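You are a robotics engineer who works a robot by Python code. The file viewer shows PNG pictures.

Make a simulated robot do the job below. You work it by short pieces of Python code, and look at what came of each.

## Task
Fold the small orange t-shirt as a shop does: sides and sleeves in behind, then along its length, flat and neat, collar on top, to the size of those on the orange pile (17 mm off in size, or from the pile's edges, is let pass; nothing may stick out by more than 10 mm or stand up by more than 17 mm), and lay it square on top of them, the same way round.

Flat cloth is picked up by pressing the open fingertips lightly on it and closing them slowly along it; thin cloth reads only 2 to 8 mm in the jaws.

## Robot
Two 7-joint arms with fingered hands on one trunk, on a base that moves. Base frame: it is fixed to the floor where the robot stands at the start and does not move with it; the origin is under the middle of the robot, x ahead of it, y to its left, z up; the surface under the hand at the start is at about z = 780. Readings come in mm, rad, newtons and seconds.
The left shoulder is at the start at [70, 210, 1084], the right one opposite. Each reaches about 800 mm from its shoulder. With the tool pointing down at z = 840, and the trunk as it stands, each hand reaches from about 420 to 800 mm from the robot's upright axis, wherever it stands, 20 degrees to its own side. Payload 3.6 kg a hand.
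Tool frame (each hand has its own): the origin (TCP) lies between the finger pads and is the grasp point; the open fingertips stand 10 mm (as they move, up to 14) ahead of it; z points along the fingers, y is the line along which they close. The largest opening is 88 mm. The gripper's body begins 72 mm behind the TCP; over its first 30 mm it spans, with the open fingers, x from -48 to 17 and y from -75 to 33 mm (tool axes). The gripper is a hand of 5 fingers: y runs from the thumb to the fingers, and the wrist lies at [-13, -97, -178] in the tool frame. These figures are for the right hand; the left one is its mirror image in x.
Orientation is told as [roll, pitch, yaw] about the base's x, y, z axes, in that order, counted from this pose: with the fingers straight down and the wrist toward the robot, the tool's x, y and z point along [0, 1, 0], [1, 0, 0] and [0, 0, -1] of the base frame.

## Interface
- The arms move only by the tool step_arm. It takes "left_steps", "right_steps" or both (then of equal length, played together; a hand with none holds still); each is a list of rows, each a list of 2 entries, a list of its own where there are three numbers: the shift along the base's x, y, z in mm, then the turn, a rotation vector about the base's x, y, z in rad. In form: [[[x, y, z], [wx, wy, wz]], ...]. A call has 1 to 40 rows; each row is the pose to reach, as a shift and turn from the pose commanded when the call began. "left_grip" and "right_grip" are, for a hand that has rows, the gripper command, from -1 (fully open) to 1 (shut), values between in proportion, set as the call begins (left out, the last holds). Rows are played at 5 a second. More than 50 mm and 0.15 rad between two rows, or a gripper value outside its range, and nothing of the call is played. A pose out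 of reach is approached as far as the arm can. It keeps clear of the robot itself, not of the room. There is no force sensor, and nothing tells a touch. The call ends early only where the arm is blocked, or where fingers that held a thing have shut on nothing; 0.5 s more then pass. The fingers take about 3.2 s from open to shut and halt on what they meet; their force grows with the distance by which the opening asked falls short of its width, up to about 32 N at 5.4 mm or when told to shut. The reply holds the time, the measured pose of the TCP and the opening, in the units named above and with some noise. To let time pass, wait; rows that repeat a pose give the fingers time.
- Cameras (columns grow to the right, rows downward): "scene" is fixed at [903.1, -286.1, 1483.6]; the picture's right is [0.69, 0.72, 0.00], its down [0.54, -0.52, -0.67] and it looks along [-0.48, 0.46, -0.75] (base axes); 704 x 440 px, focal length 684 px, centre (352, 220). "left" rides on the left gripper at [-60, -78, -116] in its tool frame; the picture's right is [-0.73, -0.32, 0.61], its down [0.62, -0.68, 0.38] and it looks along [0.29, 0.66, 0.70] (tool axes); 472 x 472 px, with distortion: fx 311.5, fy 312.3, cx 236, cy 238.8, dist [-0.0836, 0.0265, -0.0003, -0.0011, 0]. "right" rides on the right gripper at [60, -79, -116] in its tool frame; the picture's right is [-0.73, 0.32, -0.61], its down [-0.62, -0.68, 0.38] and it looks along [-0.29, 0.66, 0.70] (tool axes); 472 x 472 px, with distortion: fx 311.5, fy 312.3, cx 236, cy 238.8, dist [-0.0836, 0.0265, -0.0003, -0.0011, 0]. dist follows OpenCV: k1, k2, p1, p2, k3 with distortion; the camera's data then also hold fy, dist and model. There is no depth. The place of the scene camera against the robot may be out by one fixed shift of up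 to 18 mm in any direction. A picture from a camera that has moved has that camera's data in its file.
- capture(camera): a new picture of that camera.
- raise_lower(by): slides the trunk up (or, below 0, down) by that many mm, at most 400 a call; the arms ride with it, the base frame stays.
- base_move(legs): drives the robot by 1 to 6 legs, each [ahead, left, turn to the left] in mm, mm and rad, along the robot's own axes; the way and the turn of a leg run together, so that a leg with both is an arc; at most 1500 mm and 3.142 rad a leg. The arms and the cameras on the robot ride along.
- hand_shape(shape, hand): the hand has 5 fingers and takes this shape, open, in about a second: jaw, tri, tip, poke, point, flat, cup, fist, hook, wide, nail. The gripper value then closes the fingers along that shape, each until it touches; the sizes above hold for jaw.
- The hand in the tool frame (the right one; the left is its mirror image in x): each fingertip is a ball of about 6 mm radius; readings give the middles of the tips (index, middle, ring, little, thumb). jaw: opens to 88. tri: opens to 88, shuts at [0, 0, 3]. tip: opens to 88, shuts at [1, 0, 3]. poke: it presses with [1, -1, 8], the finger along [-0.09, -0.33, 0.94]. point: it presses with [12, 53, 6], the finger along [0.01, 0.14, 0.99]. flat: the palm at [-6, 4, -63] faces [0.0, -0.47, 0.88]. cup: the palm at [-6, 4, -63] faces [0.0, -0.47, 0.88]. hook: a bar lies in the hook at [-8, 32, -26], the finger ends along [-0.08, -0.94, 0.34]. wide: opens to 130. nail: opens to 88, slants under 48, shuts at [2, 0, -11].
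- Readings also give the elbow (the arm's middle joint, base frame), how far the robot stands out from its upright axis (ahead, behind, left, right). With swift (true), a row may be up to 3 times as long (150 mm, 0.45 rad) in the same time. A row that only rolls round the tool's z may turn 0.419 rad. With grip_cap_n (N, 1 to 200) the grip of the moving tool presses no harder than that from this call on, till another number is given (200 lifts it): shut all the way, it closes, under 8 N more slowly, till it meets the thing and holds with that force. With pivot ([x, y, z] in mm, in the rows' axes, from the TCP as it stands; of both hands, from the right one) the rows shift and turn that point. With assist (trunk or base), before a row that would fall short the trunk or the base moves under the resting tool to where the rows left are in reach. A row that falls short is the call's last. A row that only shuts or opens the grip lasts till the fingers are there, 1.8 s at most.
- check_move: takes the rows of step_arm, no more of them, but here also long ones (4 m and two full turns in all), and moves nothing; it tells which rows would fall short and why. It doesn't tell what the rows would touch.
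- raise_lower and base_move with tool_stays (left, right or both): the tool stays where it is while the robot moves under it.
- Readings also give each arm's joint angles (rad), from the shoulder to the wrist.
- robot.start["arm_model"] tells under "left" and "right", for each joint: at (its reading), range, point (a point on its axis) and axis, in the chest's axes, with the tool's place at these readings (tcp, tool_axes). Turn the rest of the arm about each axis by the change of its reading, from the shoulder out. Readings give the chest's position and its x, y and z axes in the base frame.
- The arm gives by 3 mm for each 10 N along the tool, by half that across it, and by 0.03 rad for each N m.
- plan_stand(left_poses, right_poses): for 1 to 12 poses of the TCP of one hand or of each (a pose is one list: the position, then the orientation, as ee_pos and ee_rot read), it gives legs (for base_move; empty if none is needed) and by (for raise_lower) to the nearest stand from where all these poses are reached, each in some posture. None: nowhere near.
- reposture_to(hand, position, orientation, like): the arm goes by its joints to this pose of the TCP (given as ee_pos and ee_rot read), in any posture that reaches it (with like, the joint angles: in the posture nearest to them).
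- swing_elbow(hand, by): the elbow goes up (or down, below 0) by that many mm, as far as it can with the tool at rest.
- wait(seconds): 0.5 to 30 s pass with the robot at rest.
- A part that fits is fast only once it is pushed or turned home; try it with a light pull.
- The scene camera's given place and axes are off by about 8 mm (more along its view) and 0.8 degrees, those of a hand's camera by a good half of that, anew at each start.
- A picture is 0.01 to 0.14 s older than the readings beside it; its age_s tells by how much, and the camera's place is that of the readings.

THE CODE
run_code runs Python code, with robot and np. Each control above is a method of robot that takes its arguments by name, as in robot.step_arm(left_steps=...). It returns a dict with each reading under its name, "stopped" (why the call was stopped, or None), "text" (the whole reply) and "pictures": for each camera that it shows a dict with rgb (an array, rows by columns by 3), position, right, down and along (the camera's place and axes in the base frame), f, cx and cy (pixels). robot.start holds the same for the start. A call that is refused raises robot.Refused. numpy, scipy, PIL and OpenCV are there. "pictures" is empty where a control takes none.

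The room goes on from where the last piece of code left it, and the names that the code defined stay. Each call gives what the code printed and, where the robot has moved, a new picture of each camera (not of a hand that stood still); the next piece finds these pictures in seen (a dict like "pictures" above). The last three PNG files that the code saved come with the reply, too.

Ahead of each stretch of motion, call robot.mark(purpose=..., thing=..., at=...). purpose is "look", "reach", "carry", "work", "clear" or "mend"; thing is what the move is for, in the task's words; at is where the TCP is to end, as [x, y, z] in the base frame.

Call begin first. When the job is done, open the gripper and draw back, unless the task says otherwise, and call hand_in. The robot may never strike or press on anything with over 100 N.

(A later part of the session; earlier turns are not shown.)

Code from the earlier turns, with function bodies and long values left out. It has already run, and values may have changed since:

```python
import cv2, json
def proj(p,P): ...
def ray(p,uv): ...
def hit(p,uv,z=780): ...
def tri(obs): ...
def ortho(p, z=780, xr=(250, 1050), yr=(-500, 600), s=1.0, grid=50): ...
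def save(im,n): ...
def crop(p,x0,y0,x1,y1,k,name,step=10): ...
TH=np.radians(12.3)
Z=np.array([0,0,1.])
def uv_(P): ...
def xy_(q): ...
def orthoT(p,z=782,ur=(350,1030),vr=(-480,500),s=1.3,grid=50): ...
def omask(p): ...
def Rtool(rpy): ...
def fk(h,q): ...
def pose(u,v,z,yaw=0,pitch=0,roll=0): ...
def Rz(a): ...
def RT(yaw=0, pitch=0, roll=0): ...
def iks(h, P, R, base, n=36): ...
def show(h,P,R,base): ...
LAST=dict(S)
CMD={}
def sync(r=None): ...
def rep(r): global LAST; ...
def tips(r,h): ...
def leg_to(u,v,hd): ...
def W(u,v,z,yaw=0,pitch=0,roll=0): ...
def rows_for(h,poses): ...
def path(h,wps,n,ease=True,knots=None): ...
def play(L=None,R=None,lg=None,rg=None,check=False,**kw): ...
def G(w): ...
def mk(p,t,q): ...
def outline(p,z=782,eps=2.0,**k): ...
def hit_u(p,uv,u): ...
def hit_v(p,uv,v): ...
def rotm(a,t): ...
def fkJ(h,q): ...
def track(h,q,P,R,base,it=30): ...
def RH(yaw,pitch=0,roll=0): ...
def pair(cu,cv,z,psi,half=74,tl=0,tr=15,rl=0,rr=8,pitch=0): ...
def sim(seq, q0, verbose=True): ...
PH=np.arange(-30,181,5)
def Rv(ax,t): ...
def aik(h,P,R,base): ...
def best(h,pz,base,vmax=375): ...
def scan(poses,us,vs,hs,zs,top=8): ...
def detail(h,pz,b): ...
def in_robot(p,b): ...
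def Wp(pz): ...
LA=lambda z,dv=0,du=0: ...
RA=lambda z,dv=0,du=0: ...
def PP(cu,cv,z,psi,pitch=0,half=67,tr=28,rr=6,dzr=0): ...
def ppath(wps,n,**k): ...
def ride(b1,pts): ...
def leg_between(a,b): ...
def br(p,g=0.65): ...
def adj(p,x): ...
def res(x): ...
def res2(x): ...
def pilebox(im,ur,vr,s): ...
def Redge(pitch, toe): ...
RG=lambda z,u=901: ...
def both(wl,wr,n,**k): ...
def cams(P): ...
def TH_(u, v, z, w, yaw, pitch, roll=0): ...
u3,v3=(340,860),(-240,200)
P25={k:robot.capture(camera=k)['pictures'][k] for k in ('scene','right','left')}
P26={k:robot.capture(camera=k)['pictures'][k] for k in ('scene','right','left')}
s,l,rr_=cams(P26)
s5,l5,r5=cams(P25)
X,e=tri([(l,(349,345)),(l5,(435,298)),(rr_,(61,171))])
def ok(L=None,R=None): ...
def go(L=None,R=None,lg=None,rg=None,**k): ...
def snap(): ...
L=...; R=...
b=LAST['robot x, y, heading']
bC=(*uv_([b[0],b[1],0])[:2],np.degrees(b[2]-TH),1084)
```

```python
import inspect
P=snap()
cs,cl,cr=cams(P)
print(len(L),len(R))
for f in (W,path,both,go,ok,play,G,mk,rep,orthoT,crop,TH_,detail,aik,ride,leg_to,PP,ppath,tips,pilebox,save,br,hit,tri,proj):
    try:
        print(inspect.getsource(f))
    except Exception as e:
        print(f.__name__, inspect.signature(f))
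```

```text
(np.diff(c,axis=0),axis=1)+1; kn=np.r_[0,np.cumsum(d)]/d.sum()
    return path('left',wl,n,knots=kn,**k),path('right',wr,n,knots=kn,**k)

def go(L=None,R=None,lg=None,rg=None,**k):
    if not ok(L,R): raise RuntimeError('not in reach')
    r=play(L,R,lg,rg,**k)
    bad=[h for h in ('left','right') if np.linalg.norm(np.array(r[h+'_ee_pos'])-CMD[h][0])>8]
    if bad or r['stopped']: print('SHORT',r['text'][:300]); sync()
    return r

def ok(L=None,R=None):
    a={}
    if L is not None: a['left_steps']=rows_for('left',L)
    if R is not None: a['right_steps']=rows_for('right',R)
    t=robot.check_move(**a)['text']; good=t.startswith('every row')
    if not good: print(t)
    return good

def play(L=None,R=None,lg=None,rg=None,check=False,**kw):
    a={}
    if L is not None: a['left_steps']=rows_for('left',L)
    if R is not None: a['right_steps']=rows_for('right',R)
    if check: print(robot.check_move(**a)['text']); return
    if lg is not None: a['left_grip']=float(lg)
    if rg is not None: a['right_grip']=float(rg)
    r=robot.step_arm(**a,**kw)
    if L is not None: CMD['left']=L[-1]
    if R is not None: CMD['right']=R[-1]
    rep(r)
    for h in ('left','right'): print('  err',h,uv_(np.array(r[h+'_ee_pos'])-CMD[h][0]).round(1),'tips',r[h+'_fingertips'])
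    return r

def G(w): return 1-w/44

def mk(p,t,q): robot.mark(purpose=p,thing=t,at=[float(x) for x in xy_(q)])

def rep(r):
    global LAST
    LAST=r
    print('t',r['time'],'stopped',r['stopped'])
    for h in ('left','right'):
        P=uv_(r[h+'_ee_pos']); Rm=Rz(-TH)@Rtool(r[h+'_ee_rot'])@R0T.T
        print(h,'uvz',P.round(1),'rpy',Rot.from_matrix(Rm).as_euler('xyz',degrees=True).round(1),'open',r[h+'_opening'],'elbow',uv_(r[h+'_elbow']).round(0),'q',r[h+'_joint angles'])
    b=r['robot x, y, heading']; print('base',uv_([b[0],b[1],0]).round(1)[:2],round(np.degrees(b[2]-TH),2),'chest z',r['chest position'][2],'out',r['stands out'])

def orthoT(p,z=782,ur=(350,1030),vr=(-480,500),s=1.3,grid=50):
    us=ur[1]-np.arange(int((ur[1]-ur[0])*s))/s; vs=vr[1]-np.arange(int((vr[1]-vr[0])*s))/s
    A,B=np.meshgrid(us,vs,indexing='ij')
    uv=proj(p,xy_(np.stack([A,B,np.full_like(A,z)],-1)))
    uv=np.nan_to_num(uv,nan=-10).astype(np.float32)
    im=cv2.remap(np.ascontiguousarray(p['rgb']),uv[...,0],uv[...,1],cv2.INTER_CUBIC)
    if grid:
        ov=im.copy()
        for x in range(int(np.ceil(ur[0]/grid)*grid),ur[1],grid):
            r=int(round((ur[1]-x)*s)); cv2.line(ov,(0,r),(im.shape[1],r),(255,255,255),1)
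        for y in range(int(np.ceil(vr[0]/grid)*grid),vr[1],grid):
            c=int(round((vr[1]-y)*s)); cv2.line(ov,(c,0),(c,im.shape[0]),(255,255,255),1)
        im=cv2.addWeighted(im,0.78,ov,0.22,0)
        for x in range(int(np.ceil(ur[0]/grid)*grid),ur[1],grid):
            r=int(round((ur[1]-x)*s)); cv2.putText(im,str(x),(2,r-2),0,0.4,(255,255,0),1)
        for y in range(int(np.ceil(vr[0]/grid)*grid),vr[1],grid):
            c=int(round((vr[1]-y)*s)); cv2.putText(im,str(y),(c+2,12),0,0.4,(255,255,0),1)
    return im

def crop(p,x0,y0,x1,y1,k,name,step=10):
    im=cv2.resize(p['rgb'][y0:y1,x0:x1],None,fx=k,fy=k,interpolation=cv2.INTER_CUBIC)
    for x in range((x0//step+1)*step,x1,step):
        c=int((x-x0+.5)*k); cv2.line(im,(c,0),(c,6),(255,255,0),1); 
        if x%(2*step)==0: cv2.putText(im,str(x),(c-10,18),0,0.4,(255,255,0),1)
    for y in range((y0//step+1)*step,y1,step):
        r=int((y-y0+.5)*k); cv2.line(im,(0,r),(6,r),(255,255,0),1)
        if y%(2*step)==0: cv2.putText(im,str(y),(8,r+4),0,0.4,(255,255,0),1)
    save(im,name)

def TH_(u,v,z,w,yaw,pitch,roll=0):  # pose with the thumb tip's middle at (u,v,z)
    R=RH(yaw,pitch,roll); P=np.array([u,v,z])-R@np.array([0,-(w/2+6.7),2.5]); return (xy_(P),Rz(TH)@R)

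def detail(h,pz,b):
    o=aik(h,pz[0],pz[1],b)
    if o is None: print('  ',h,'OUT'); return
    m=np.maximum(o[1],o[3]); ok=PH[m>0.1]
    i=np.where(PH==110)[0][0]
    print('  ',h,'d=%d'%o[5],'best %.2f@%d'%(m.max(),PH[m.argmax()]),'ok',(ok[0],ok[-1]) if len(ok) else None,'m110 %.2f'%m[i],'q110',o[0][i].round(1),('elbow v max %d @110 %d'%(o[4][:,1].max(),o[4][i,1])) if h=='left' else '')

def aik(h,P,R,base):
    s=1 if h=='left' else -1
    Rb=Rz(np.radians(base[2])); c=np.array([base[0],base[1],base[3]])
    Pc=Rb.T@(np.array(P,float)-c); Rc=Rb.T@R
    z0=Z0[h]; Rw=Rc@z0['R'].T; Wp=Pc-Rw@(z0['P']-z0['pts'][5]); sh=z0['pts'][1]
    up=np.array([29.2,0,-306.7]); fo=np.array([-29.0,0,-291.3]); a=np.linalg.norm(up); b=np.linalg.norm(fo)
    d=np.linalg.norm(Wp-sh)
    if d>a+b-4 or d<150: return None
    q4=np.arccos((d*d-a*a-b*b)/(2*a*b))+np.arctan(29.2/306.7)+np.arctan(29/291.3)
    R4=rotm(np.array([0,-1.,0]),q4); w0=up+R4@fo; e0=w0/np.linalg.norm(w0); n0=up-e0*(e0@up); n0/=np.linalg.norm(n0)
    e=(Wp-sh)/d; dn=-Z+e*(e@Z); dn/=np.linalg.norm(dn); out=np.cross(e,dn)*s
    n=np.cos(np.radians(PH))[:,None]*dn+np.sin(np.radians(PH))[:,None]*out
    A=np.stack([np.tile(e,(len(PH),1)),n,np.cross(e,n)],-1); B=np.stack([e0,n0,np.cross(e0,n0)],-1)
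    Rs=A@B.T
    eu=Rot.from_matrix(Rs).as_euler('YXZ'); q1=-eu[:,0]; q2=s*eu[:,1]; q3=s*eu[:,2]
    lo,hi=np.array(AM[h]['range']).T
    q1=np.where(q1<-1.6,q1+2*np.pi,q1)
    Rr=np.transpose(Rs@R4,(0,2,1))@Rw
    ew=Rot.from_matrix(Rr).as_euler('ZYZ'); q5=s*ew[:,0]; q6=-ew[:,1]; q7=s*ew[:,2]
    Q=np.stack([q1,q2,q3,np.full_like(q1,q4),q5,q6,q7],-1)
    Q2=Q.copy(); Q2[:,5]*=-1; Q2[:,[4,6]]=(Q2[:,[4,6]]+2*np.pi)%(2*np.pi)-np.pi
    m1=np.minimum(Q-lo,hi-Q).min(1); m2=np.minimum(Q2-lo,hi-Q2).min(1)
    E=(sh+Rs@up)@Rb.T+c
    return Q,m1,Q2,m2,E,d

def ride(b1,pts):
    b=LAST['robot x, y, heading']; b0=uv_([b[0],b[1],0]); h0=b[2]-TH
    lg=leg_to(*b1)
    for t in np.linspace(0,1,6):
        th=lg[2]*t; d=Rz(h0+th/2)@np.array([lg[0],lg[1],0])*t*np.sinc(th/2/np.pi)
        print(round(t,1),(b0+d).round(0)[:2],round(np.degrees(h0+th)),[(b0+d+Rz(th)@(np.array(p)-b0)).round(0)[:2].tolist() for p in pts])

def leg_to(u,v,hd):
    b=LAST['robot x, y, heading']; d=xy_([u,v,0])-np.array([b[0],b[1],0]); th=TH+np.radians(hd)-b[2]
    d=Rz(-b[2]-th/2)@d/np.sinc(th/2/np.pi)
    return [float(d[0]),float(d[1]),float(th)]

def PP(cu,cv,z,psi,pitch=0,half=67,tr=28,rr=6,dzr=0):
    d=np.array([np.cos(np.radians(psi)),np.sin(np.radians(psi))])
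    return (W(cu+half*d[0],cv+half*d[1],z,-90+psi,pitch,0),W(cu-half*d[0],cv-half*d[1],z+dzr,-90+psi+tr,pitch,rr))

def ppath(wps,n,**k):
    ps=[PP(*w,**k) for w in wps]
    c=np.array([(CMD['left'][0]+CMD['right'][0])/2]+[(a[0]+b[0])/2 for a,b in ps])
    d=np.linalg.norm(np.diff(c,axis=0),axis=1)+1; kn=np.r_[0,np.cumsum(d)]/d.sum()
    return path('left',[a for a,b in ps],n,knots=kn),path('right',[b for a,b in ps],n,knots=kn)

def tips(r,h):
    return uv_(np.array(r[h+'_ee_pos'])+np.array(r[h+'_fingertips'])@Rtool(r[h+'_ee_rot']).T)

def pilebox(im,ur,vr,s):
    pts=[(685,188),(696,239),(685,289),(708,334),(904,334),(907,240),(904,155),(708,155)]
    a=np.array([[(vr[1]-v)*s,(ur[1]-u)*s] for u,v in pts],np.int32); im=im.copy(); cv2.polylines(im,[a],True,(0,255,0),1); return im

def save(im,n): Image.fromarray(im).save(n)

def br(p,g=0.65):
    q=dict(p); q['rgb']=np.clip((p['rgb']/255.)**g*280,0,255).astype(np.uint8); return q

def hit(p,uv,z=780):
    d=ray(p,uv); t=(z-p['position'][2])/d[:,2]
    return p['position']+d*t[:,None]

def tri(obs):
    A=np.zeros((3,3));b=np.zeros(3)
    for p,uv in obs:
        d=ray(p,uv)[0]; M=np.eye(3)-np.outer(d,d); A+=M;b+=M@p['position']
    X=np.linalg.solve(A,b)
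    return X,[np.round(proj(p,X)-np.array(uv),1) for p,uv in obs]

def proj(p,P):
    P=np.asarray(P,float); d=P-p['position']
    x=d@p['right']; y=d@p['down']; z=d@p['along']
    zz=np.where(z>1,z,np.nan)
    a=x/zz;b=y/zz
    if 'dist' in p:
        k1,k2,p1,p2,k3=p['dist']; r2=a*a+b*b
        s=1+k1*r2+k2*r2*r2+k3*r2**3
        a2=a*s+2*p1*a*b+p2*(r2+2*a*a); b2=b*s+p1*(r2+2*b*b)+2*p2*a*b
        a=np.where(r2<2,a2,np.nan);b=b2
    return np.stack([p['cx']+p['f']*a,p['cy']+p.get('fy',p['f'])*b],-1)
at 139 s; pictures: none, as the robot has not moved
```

```python
print([ (uv_(p[0]).round(0).tolist()) for p in L[::3]]); print([ (uv_(p[0]).round(0).tolist()) for p in R[::3]])
save(orthoT(br(cs),782,u3,v3,1.8),'o.png')
save(np.hstack([br(cl)['rgb'],br(cr)['rgb']]),'h.png')
save(cs['rgb'],'s.png')
```

```text
[[656.0, 23.0, 850.0], [663.0, 23.0, 852.0], [671.0, 22.0, 852.0], [681.0, 16.0, 845.0], [688.0, 9.0, 830.0], [690.0, 6.0, 815.0], [691.0, 6.0, 803.0], [691.0, 6.0, 794.0]]
[[595.0, -157.0, 844.0], [609.0, -152.0, 845.0], [624.0, -146.0, 845.0], [637.0, -140.0, 837.0], [644.0, -137.0, 822.0], [644.0, -137.0, 808.0], [644.0, -137.0, 797.0], [644.0, -137.0, 789.0]]
at 139 s; pictures: o.png, h.png, s.png
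```

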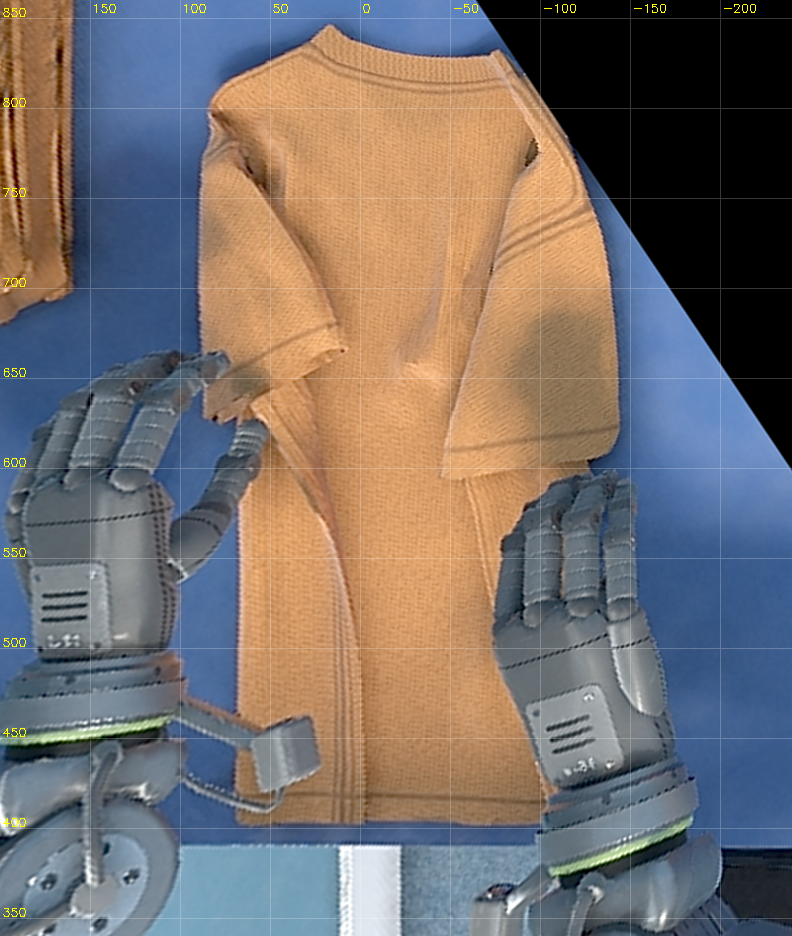

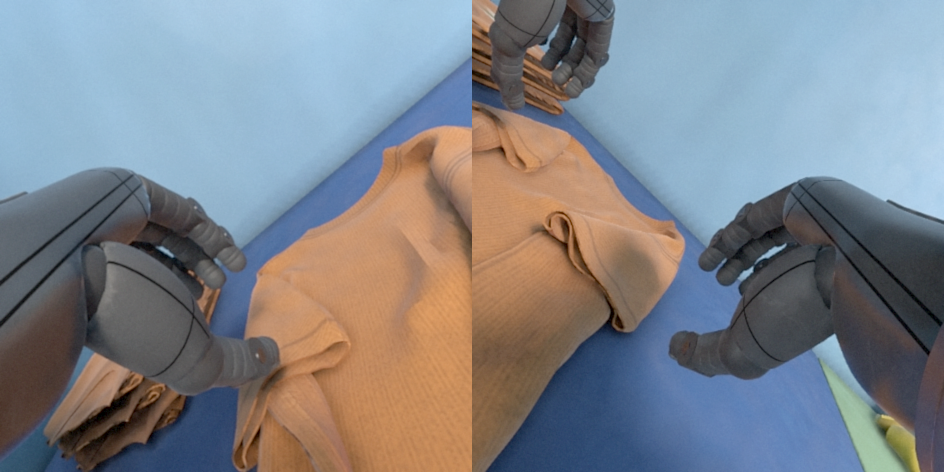

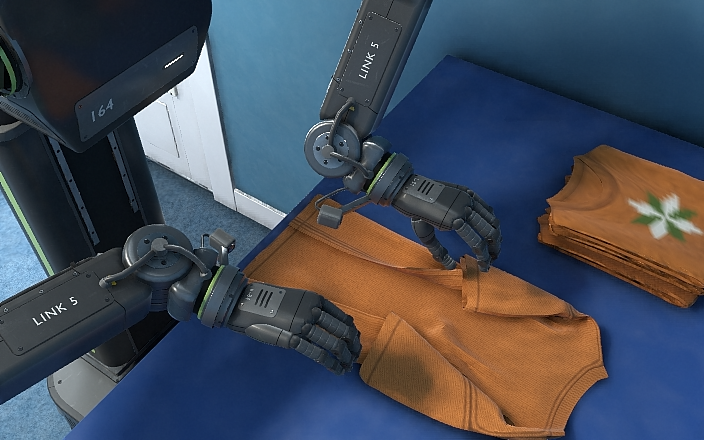

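```python
mk('mend','small orange t-shirt',[690,6,794]); r=go(L,R,G(26),G(32))
P=snap(); cs,cl,cr=cams(P)
print(tips(r,'left').round(1)); print(tips(r,'right').round(1))
save(np.hstack([cv2.resize(br(cl)['rgb'],None,fx=1.6,fy=1.6),cv2.resize(br(cr)['rgb'],None,fx=1.6,fy=1.6)]),'h.png')
crop(br(cs),330,200,620,440,3.5,'c.png')
```

```text
t 144.3 stopped None
left uvz [690.5   6.3 794.5] rpy [  0.1  -1.2 -69.7] open 25.3 elbow [ 459.  290. 1067.] q [1.545, 0.522, -1.899, 1.365, 2.009, -0.635, -0.623]
right uvz [ 643.3 -136.3  791.7] rpy [-0.1 -1.1  0.4] open 30.4 elbow [ 443. -415. 1043.] q [1.438, 0.621, -1.785, 1.904, 0.681, -1.229, 1.517]
base [105.9 -48.5] 0.13 chest z 1083.9 out [640.0, 270.0, 420.0, 430.0]
  err left [-0.1  0.6  0.2] tips [[-5.0, 18.5, 3.0], [9.8, 18.8, 4.6], [23.0, 19.1, -0.3], [36.2, 21.7, -9.2], [-0.8, -19.0, 2.9]]
  err right [-0.7  0.7  2.7] tips [[5.6, 21.5, 3.8], [-10.3, 22.7, 4.0], [-23.9, 22.4, 0.0], [-36.1, 23.9, -10.0], [0.0, -22.3, 2.1]]
[[692.2 -12.9 791.9]
 [706.2  -8.1 790.3]
 [718.7  -3.7 795.2]
 [731.9  -1.4 804.2]
 [683.2  23.7 791.2]]
[[ 664.9 -130.5  788.3]
 [ 666.2 -146.4  788.2]
 [ 665.9 -160.   792.2]
 [ 667.3 -172.2  802.2]
 [ 621.1 -136.4  789.2]]
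at 144 s; pictures: scene, right, left, h.png, c.png
```

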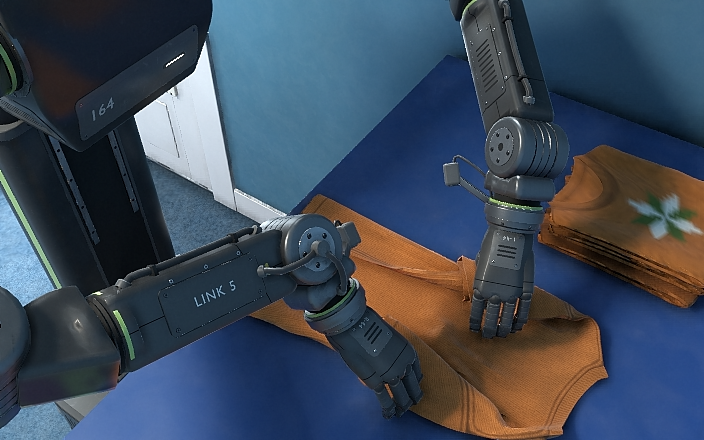

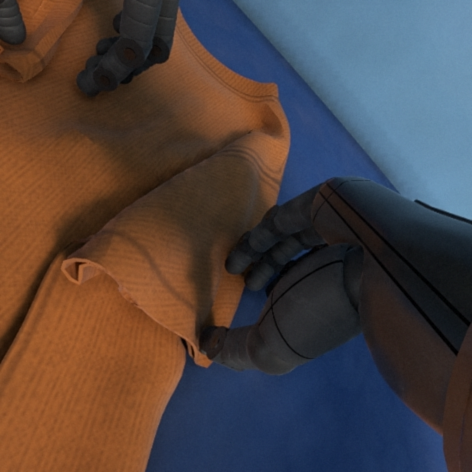

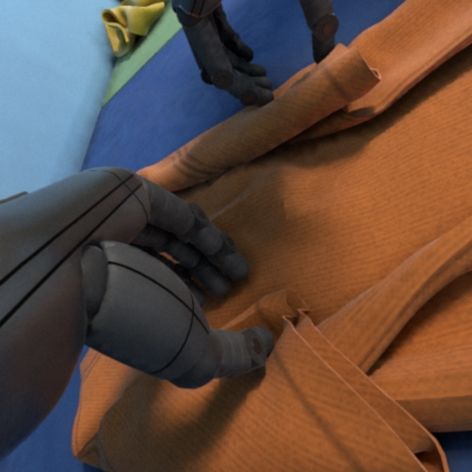

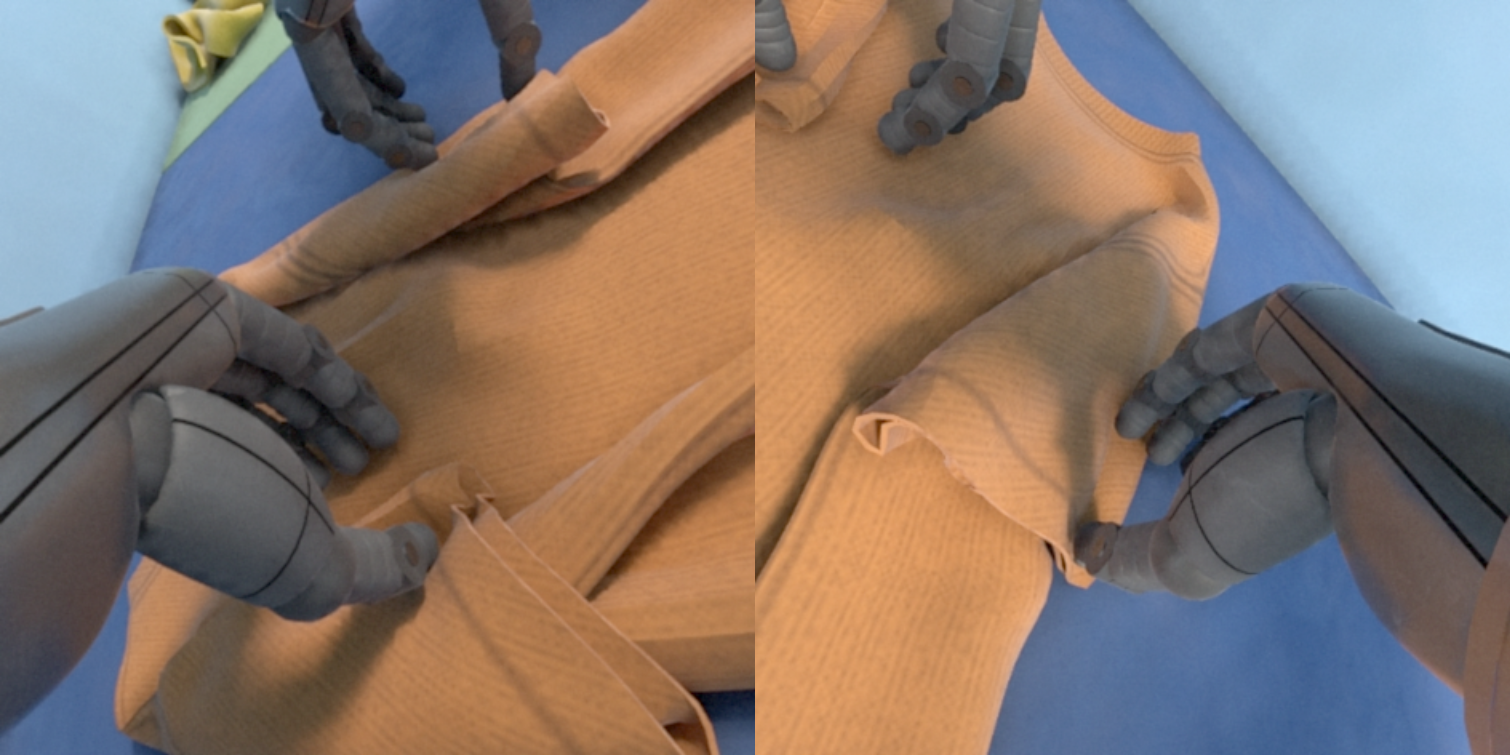

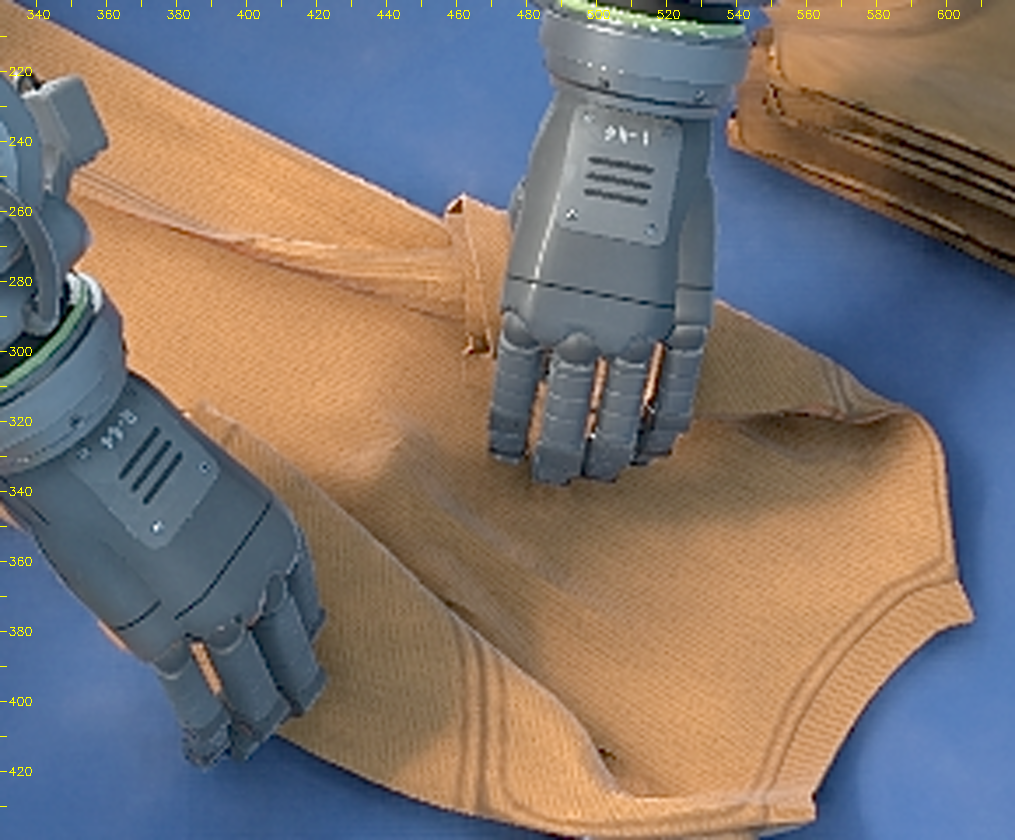

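```python
p,Rm=CMD['left']; yv=Rm[:,1]
L=[(p-yv*8*min(1,(i+1)/5)+Z*0.5*min(1,(i+1)/3),Rm) for i in range(9)]
R=[CMD['right']]*9
mk('mend','small orange t-shirt',uv_(L[-1][0])); r=go(L,R,1,1)
P=snap(); cs,cl,cr=cams(P)
save(np.hstack([cv2.resize(br(cl)['rgb'],None,fx=1.6,fy=1.6),cv2.resize(br(cr)['rgb'],None,fx=1.6,fy=1.6)]),'h.png')
```

```text
t 146.7 stopped None
left uvz [687.3  13.7 794.6] rpy [  0.1  -1.2 -69.7] open 0.0 elbow [ 456.  298. 1068.] q [1.546, 0.548, -1.899, 1.391, 2.002, -0.635, -0.623]
right uvz [ 643.7 -136.7  790.8] rpy [-0.2 -1.2  0.4] open 0.0 elbow [ 443. -415. 1042.] q [1.438, 0.621, -1.787, 1.906, 0.675, -1.227, 1.518]
base [105.9 -48.5] 0.13 chest z 1083.7 out [630.0, 270.0, 420.0, 430.0]
  err left [-0.6  0.5 -0. ] tips [[-5.8, 2.4, 4.2], [9.8, 3.4, 5.2], [23.1, -0.6, 0.2], [37.0, 0.3, -9.7], [3.3, 1.8, 1.0]]
  err right [-0.3  0.3  1.8] tips [[5.0, 1.7, 2.9], [-9.6, -3.6, 2.1], [-22.8, -2.1, 0.7], [-36.1, 1.3, -9.7], [-2.5, -2.3, 0.9]]
at 147 s; pictures: scene, right, left, h.png
```

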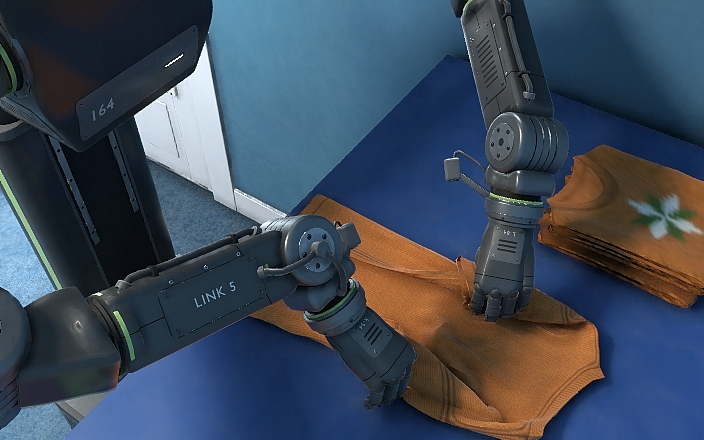

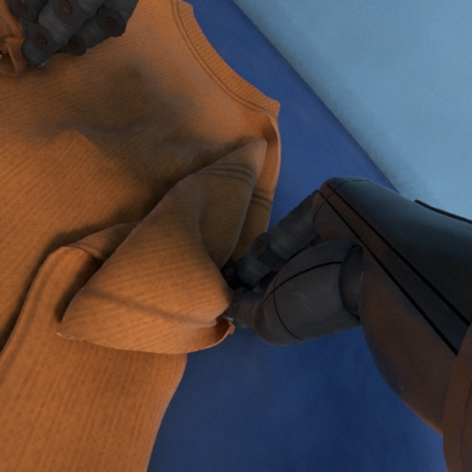

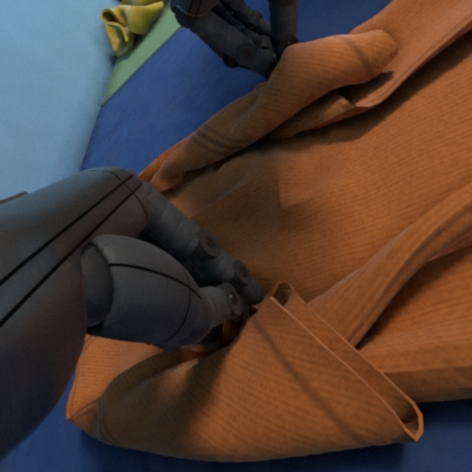

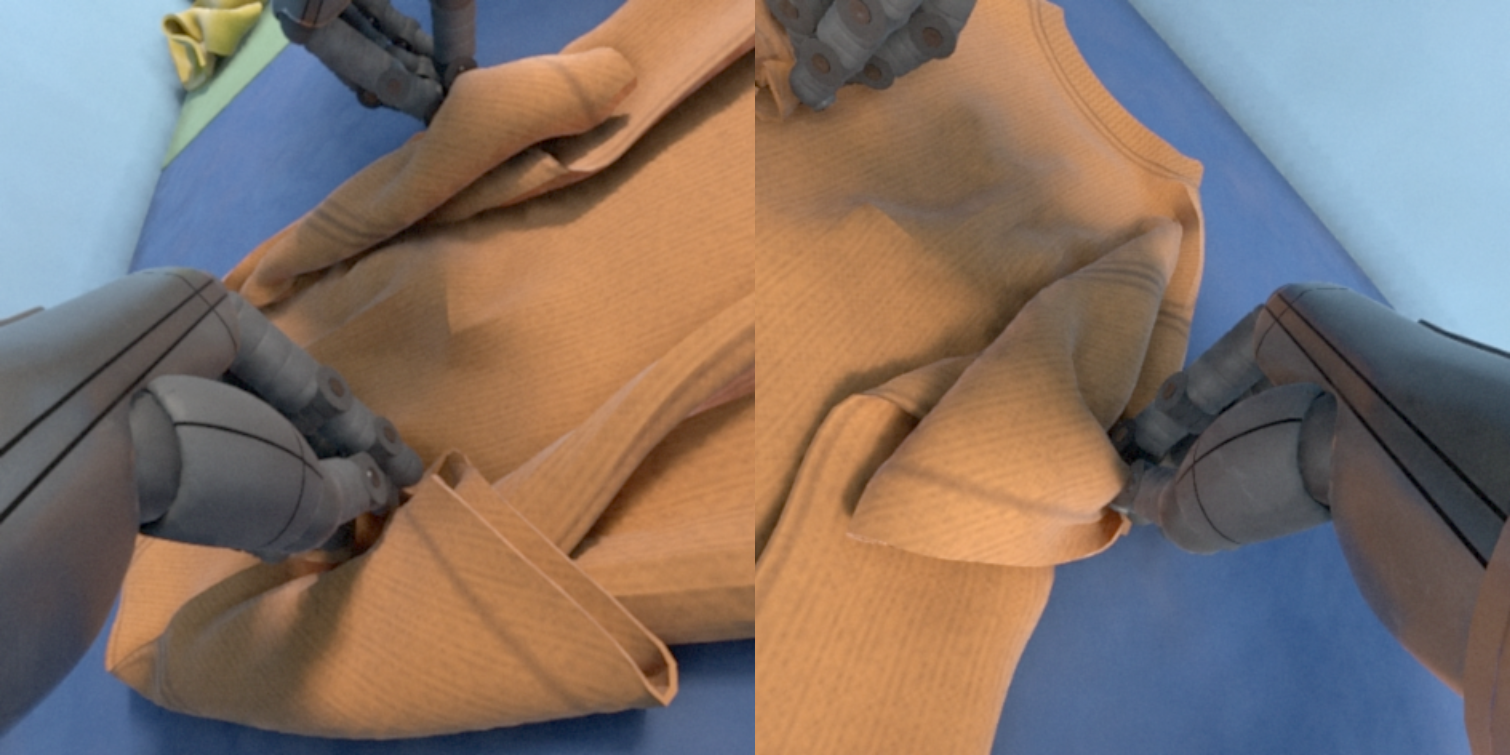

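```python
wl=[W(690,15,820,-70,-1.3),W(705,15,868,-62,-1.3)]
wr=[W(648,-142,815,4,-1.3),W(688,-195,858,32,-1.3)]
L=path('left',wl,10); R=path('right',wr,10)
mk('mend','small orange t-shirt',[705,15,868]); r=go(L,R)
P=snap(); cs,cl,cr=cams(P)
save(np.hstack([cv2.resize(br(cl)['rgb'],None,fx=1.6,fy=1.6),cv2.resize(br(cr)['rgb'],None,fx=1.6,fy=1.6)]),'h.png')
crop(br(cs),300,200,620,440,3.5,'c.png')
```

```text
t 149.4 stopped None
left uvz [705.   15.2 868. ] rpy [  0.   -1.5 -61.7] open 0.0 elbow [ 452.  301. 1115.] q [1.73, 0.559, -1.937, 1.44, 1.99, -0.667, -0.387]
right uvz [ 688.1 -195.1  858.7] rpy [-0.2 -1.5 32. ] open 0.0 elbow [ 407. -468. 1085.] q [1.613, 0.838, -1.77, 1.754, 1.248, -0.784, 0.51]
base [105.9 -48.5] 0.13 chest z 1081.5 out [650.0, 270.0, 430.0, 490.0]
  err left [0.  0.2 0. ] tips [[-5.1, -4.6, 0.8], [8.9, -7.1, -0.7], [23.1, -0.6, 0.2], [37.0, 0.3, -9.7], [1.8, 13.6, -4.0]]
  err right [ 0.1 -0.1  0.7] tips [[6.5, 3.5, 4.1], [-10.7, -1.8, 3.8], [-22.8, -2.1, 0.7], [-36.1, 1.3, -9.7], [-2.3, 4.1, -0.4]]
at 149 s; pictures: scene, right, left, h.png, c.png
```

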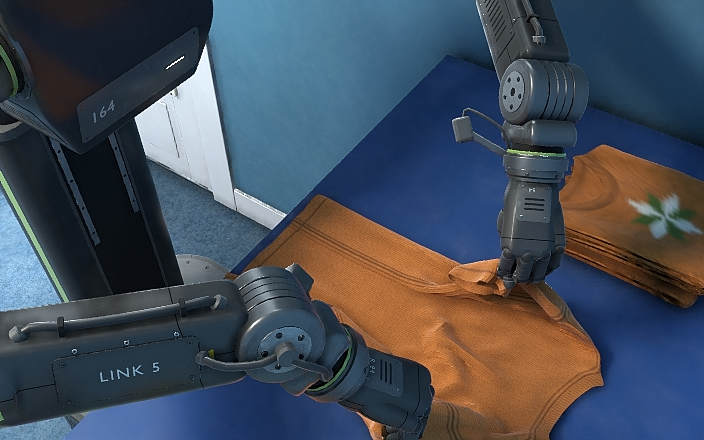

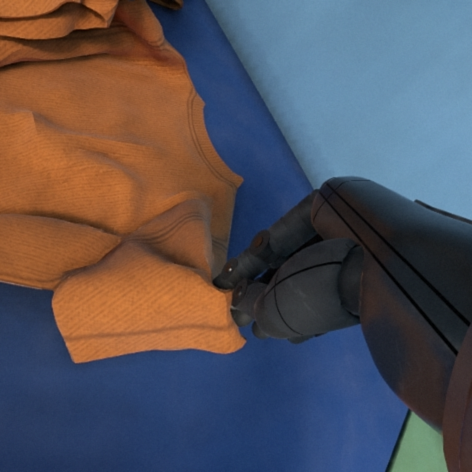

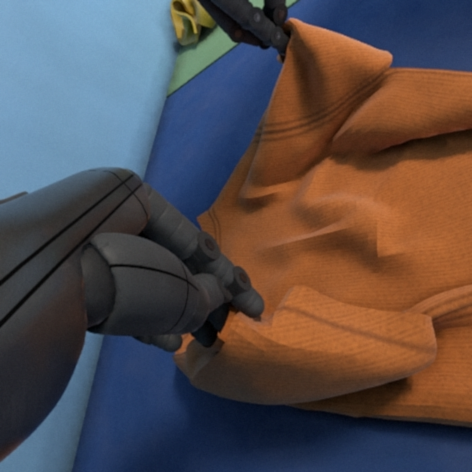

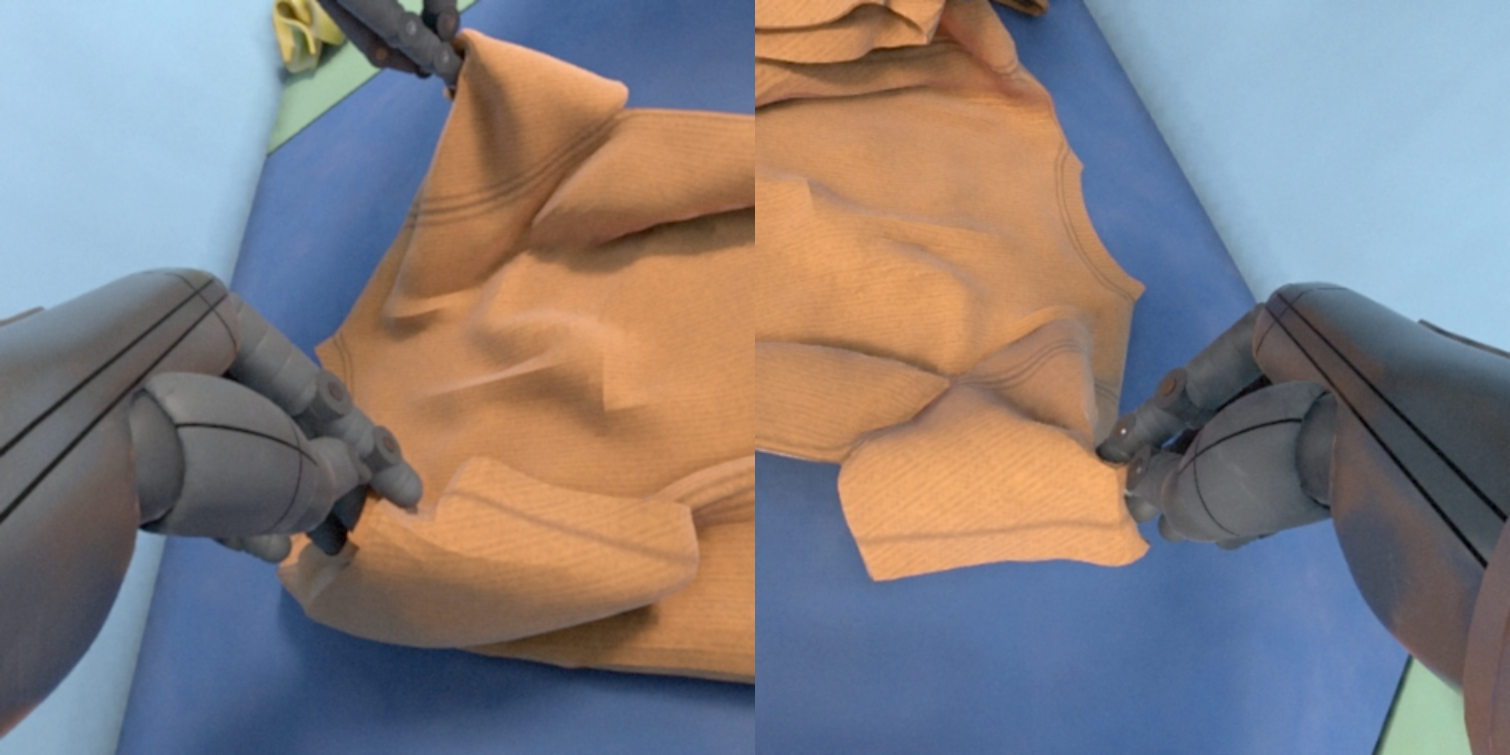

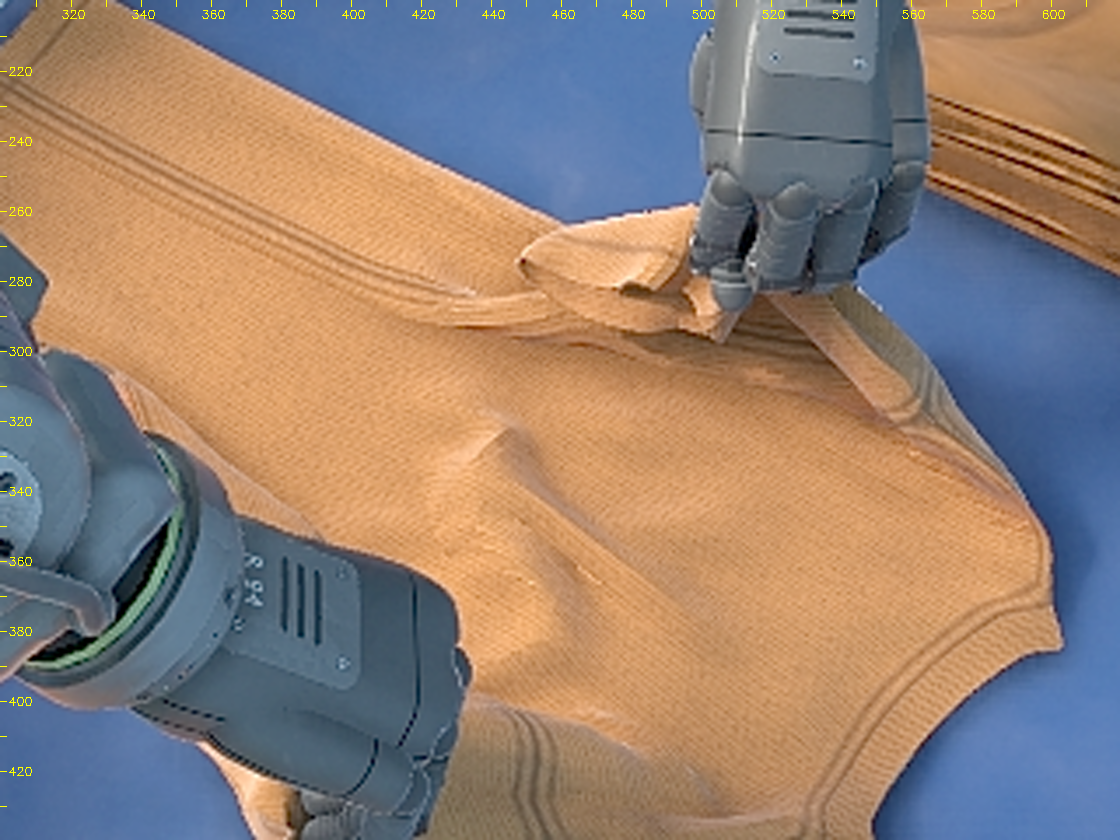

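```python
a=orthoT(br(cs),783,(380,880),(-260,160),1.5); b=orthoT(br(cr),783,(380,880),(-260,160),1.5); c=orthoT(br(cl),783,(380,880),(-260,160),1.5)
save(np.hstack([a,b,c]),'o.png')
```

```text
at 149 s; pictures: o.png
```

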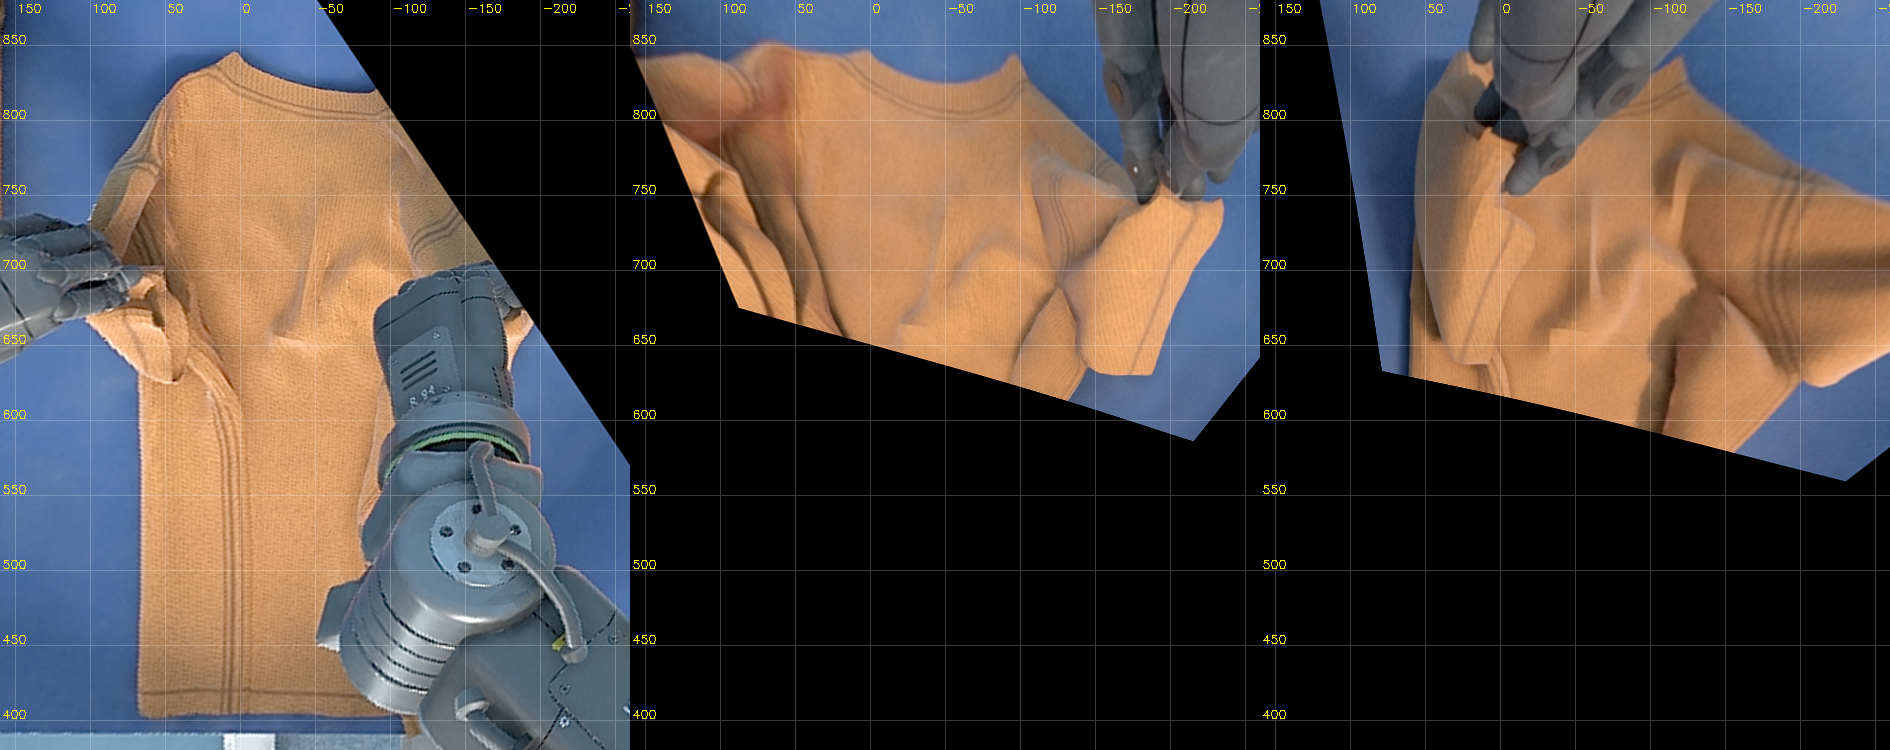

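```python
wl=[W(728,25,905,-52,-1.3),W(745,32,932,-45,-1.3)]
wr=[W(725,-235,858,48,-1.3),W(752,-277,832,60,-1.3)]
L=path('left',wl,10); R=path('right',wr,10)
mk('work','small orange t-shirt',[745,32,932]); r=go(L,R)
P=snap(); cs,cl,cr=cams(P)
save(np.hstack([cv2.resize(br(cl)['rgb'],None,fx=1.6,fy=1.6),cv2.resize(br(cr)['rgb'],None,fx=1.6,fy=1.6)]),'h.png')
a=orthoT(br(cs),783,(380,880),(-300,160),1.4); b=orthoT(br(cr),783,(380,880),(-300,160),1.4); c=orthoT(br(cl),783,(380,880),(-300,160),1.4)
save(np.hstack([a,b,c]),'o.png')
```

```text
t 152.0 stopped None
left uvz [744.8  32.1 931.9] rpy [  0.3  -1.1 -45.1] open 0.0 elbow [ 450.  289. 1159.] q [1.881, 0.515, -2.0, 1.363, 1.918, -0.703, -0.044]
right uvz [ 751.1 -276.9  831.4] rpy [ 0.  -1.5 60.3] open 0.0 elbow [ 426. -441. 1045.] q [1.408, 0.724, -1.529, 1.066, 2.007, -0.972, -0.897]
base [105.9 -48.5] 0.13 chest z 1084.2 out [700.0, 270.0, 420.0, 450.0]
  err left [-0.2  0.1 -0.1] tips [[-5.1, -4.6, 0.8], [8.9, -7.1, -0.7], [23.1, -0.6, 0.2], [37.0, 0.3, -9.7], [1.7, 13.9, -4.9]]
  err right [-0.9  0.1 -0.6] tips [[5.1, -4.1, 1.4], [-9.5, -6.5, 0.2], [-22.8, -2.1, 0.7], [-36.1, 1.3, -9.7], [-0.3, 15.0, -7.1]]
at 152 s; pictures: scene, right, left, h.png, o.png
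```

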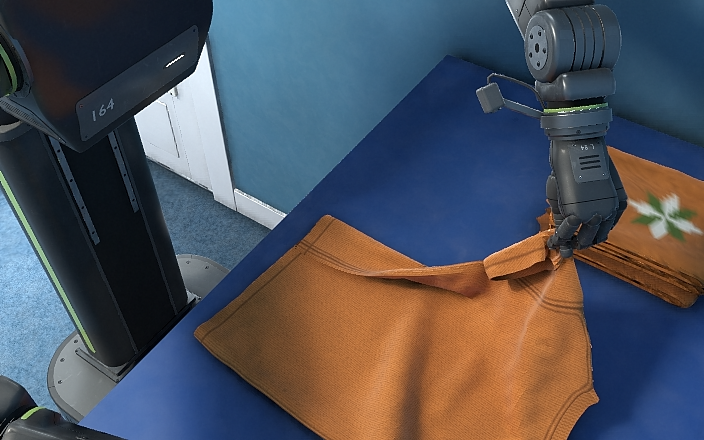

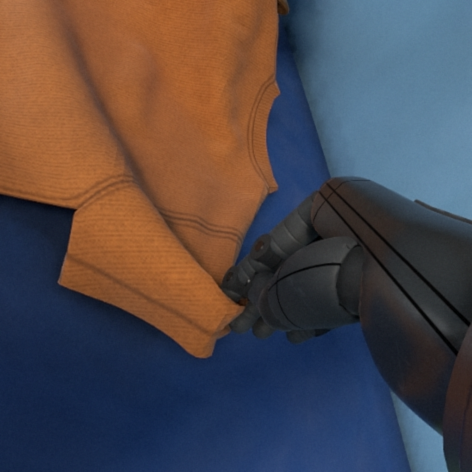

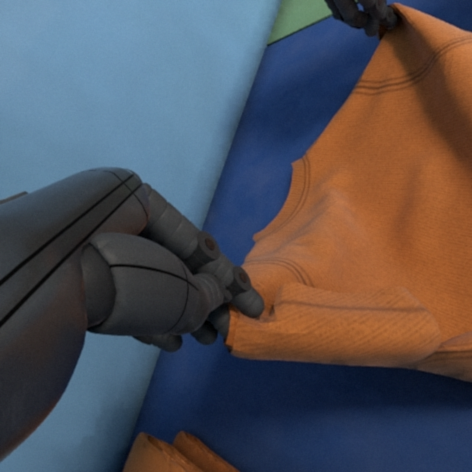

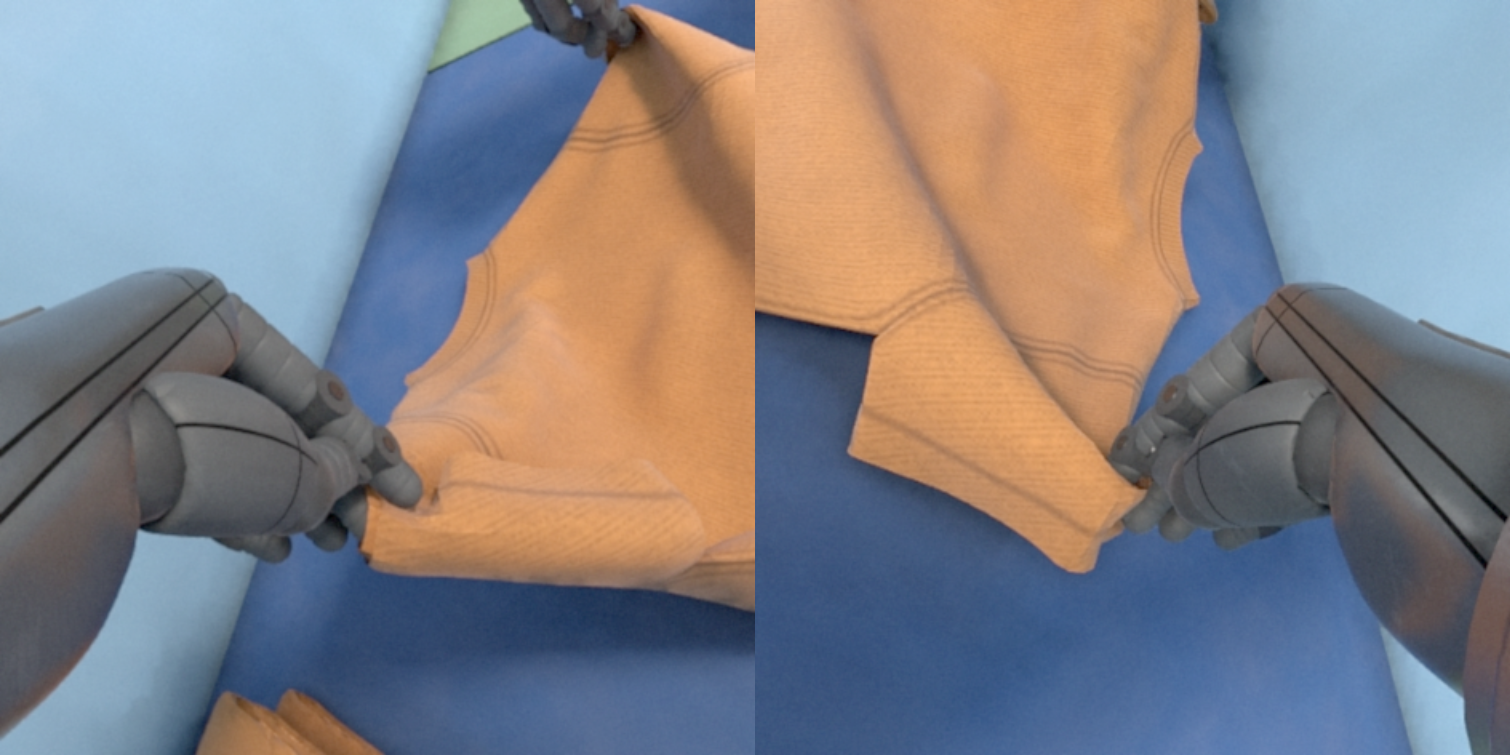

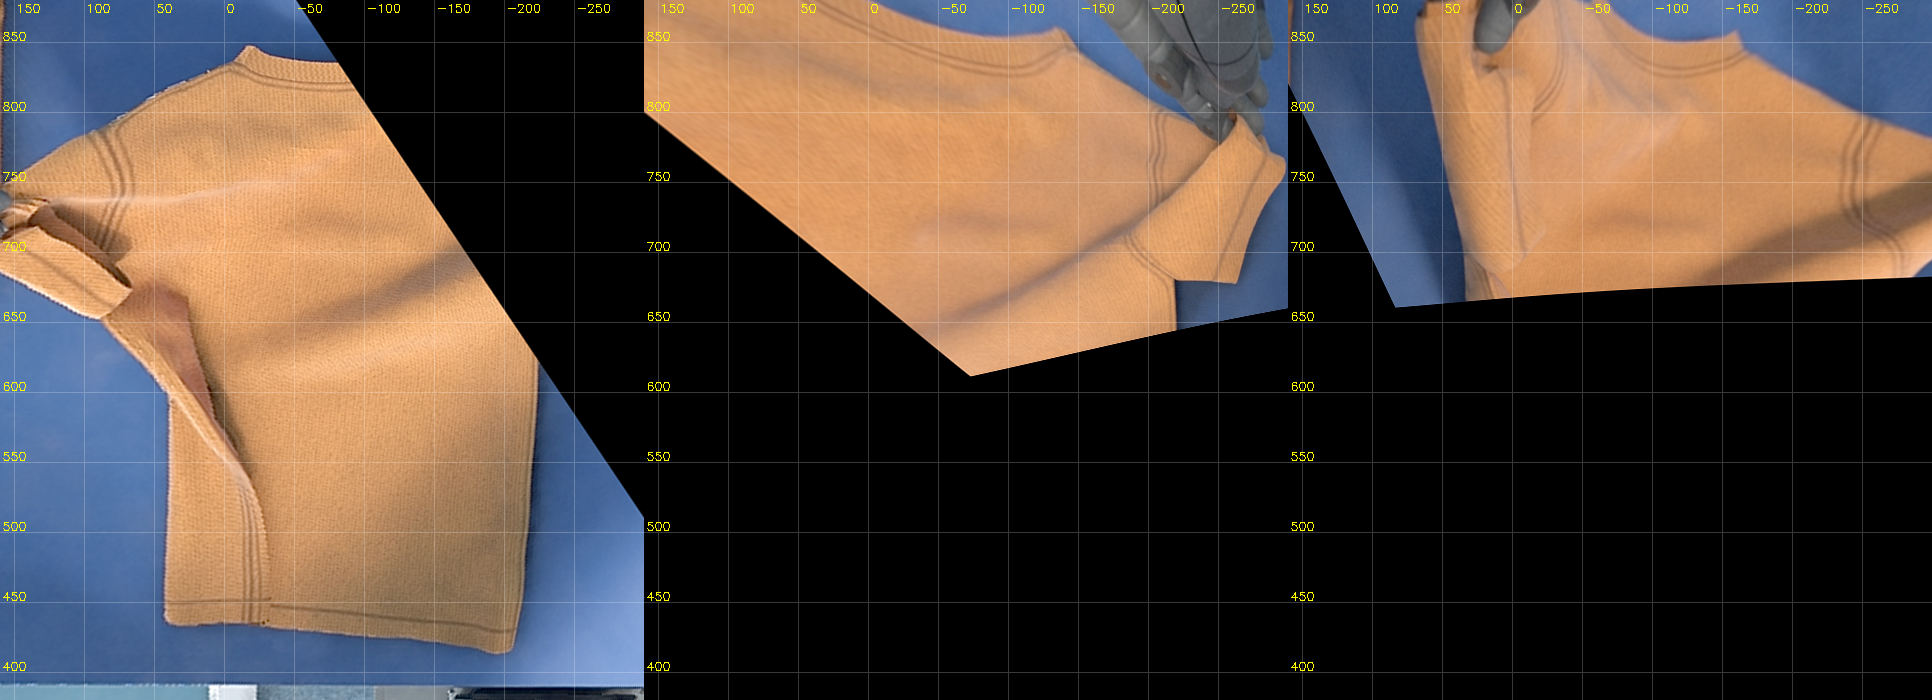

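```python
crop(br(cl),200,0,472,300,3,'a.png'); crop(br(cr),40,60,320,380,3,'b.png'); crop(br(cs),440,200,640,440,4,'c.png')
```

```text
at 152 s; pictures: a.png, b.png, c.png
```

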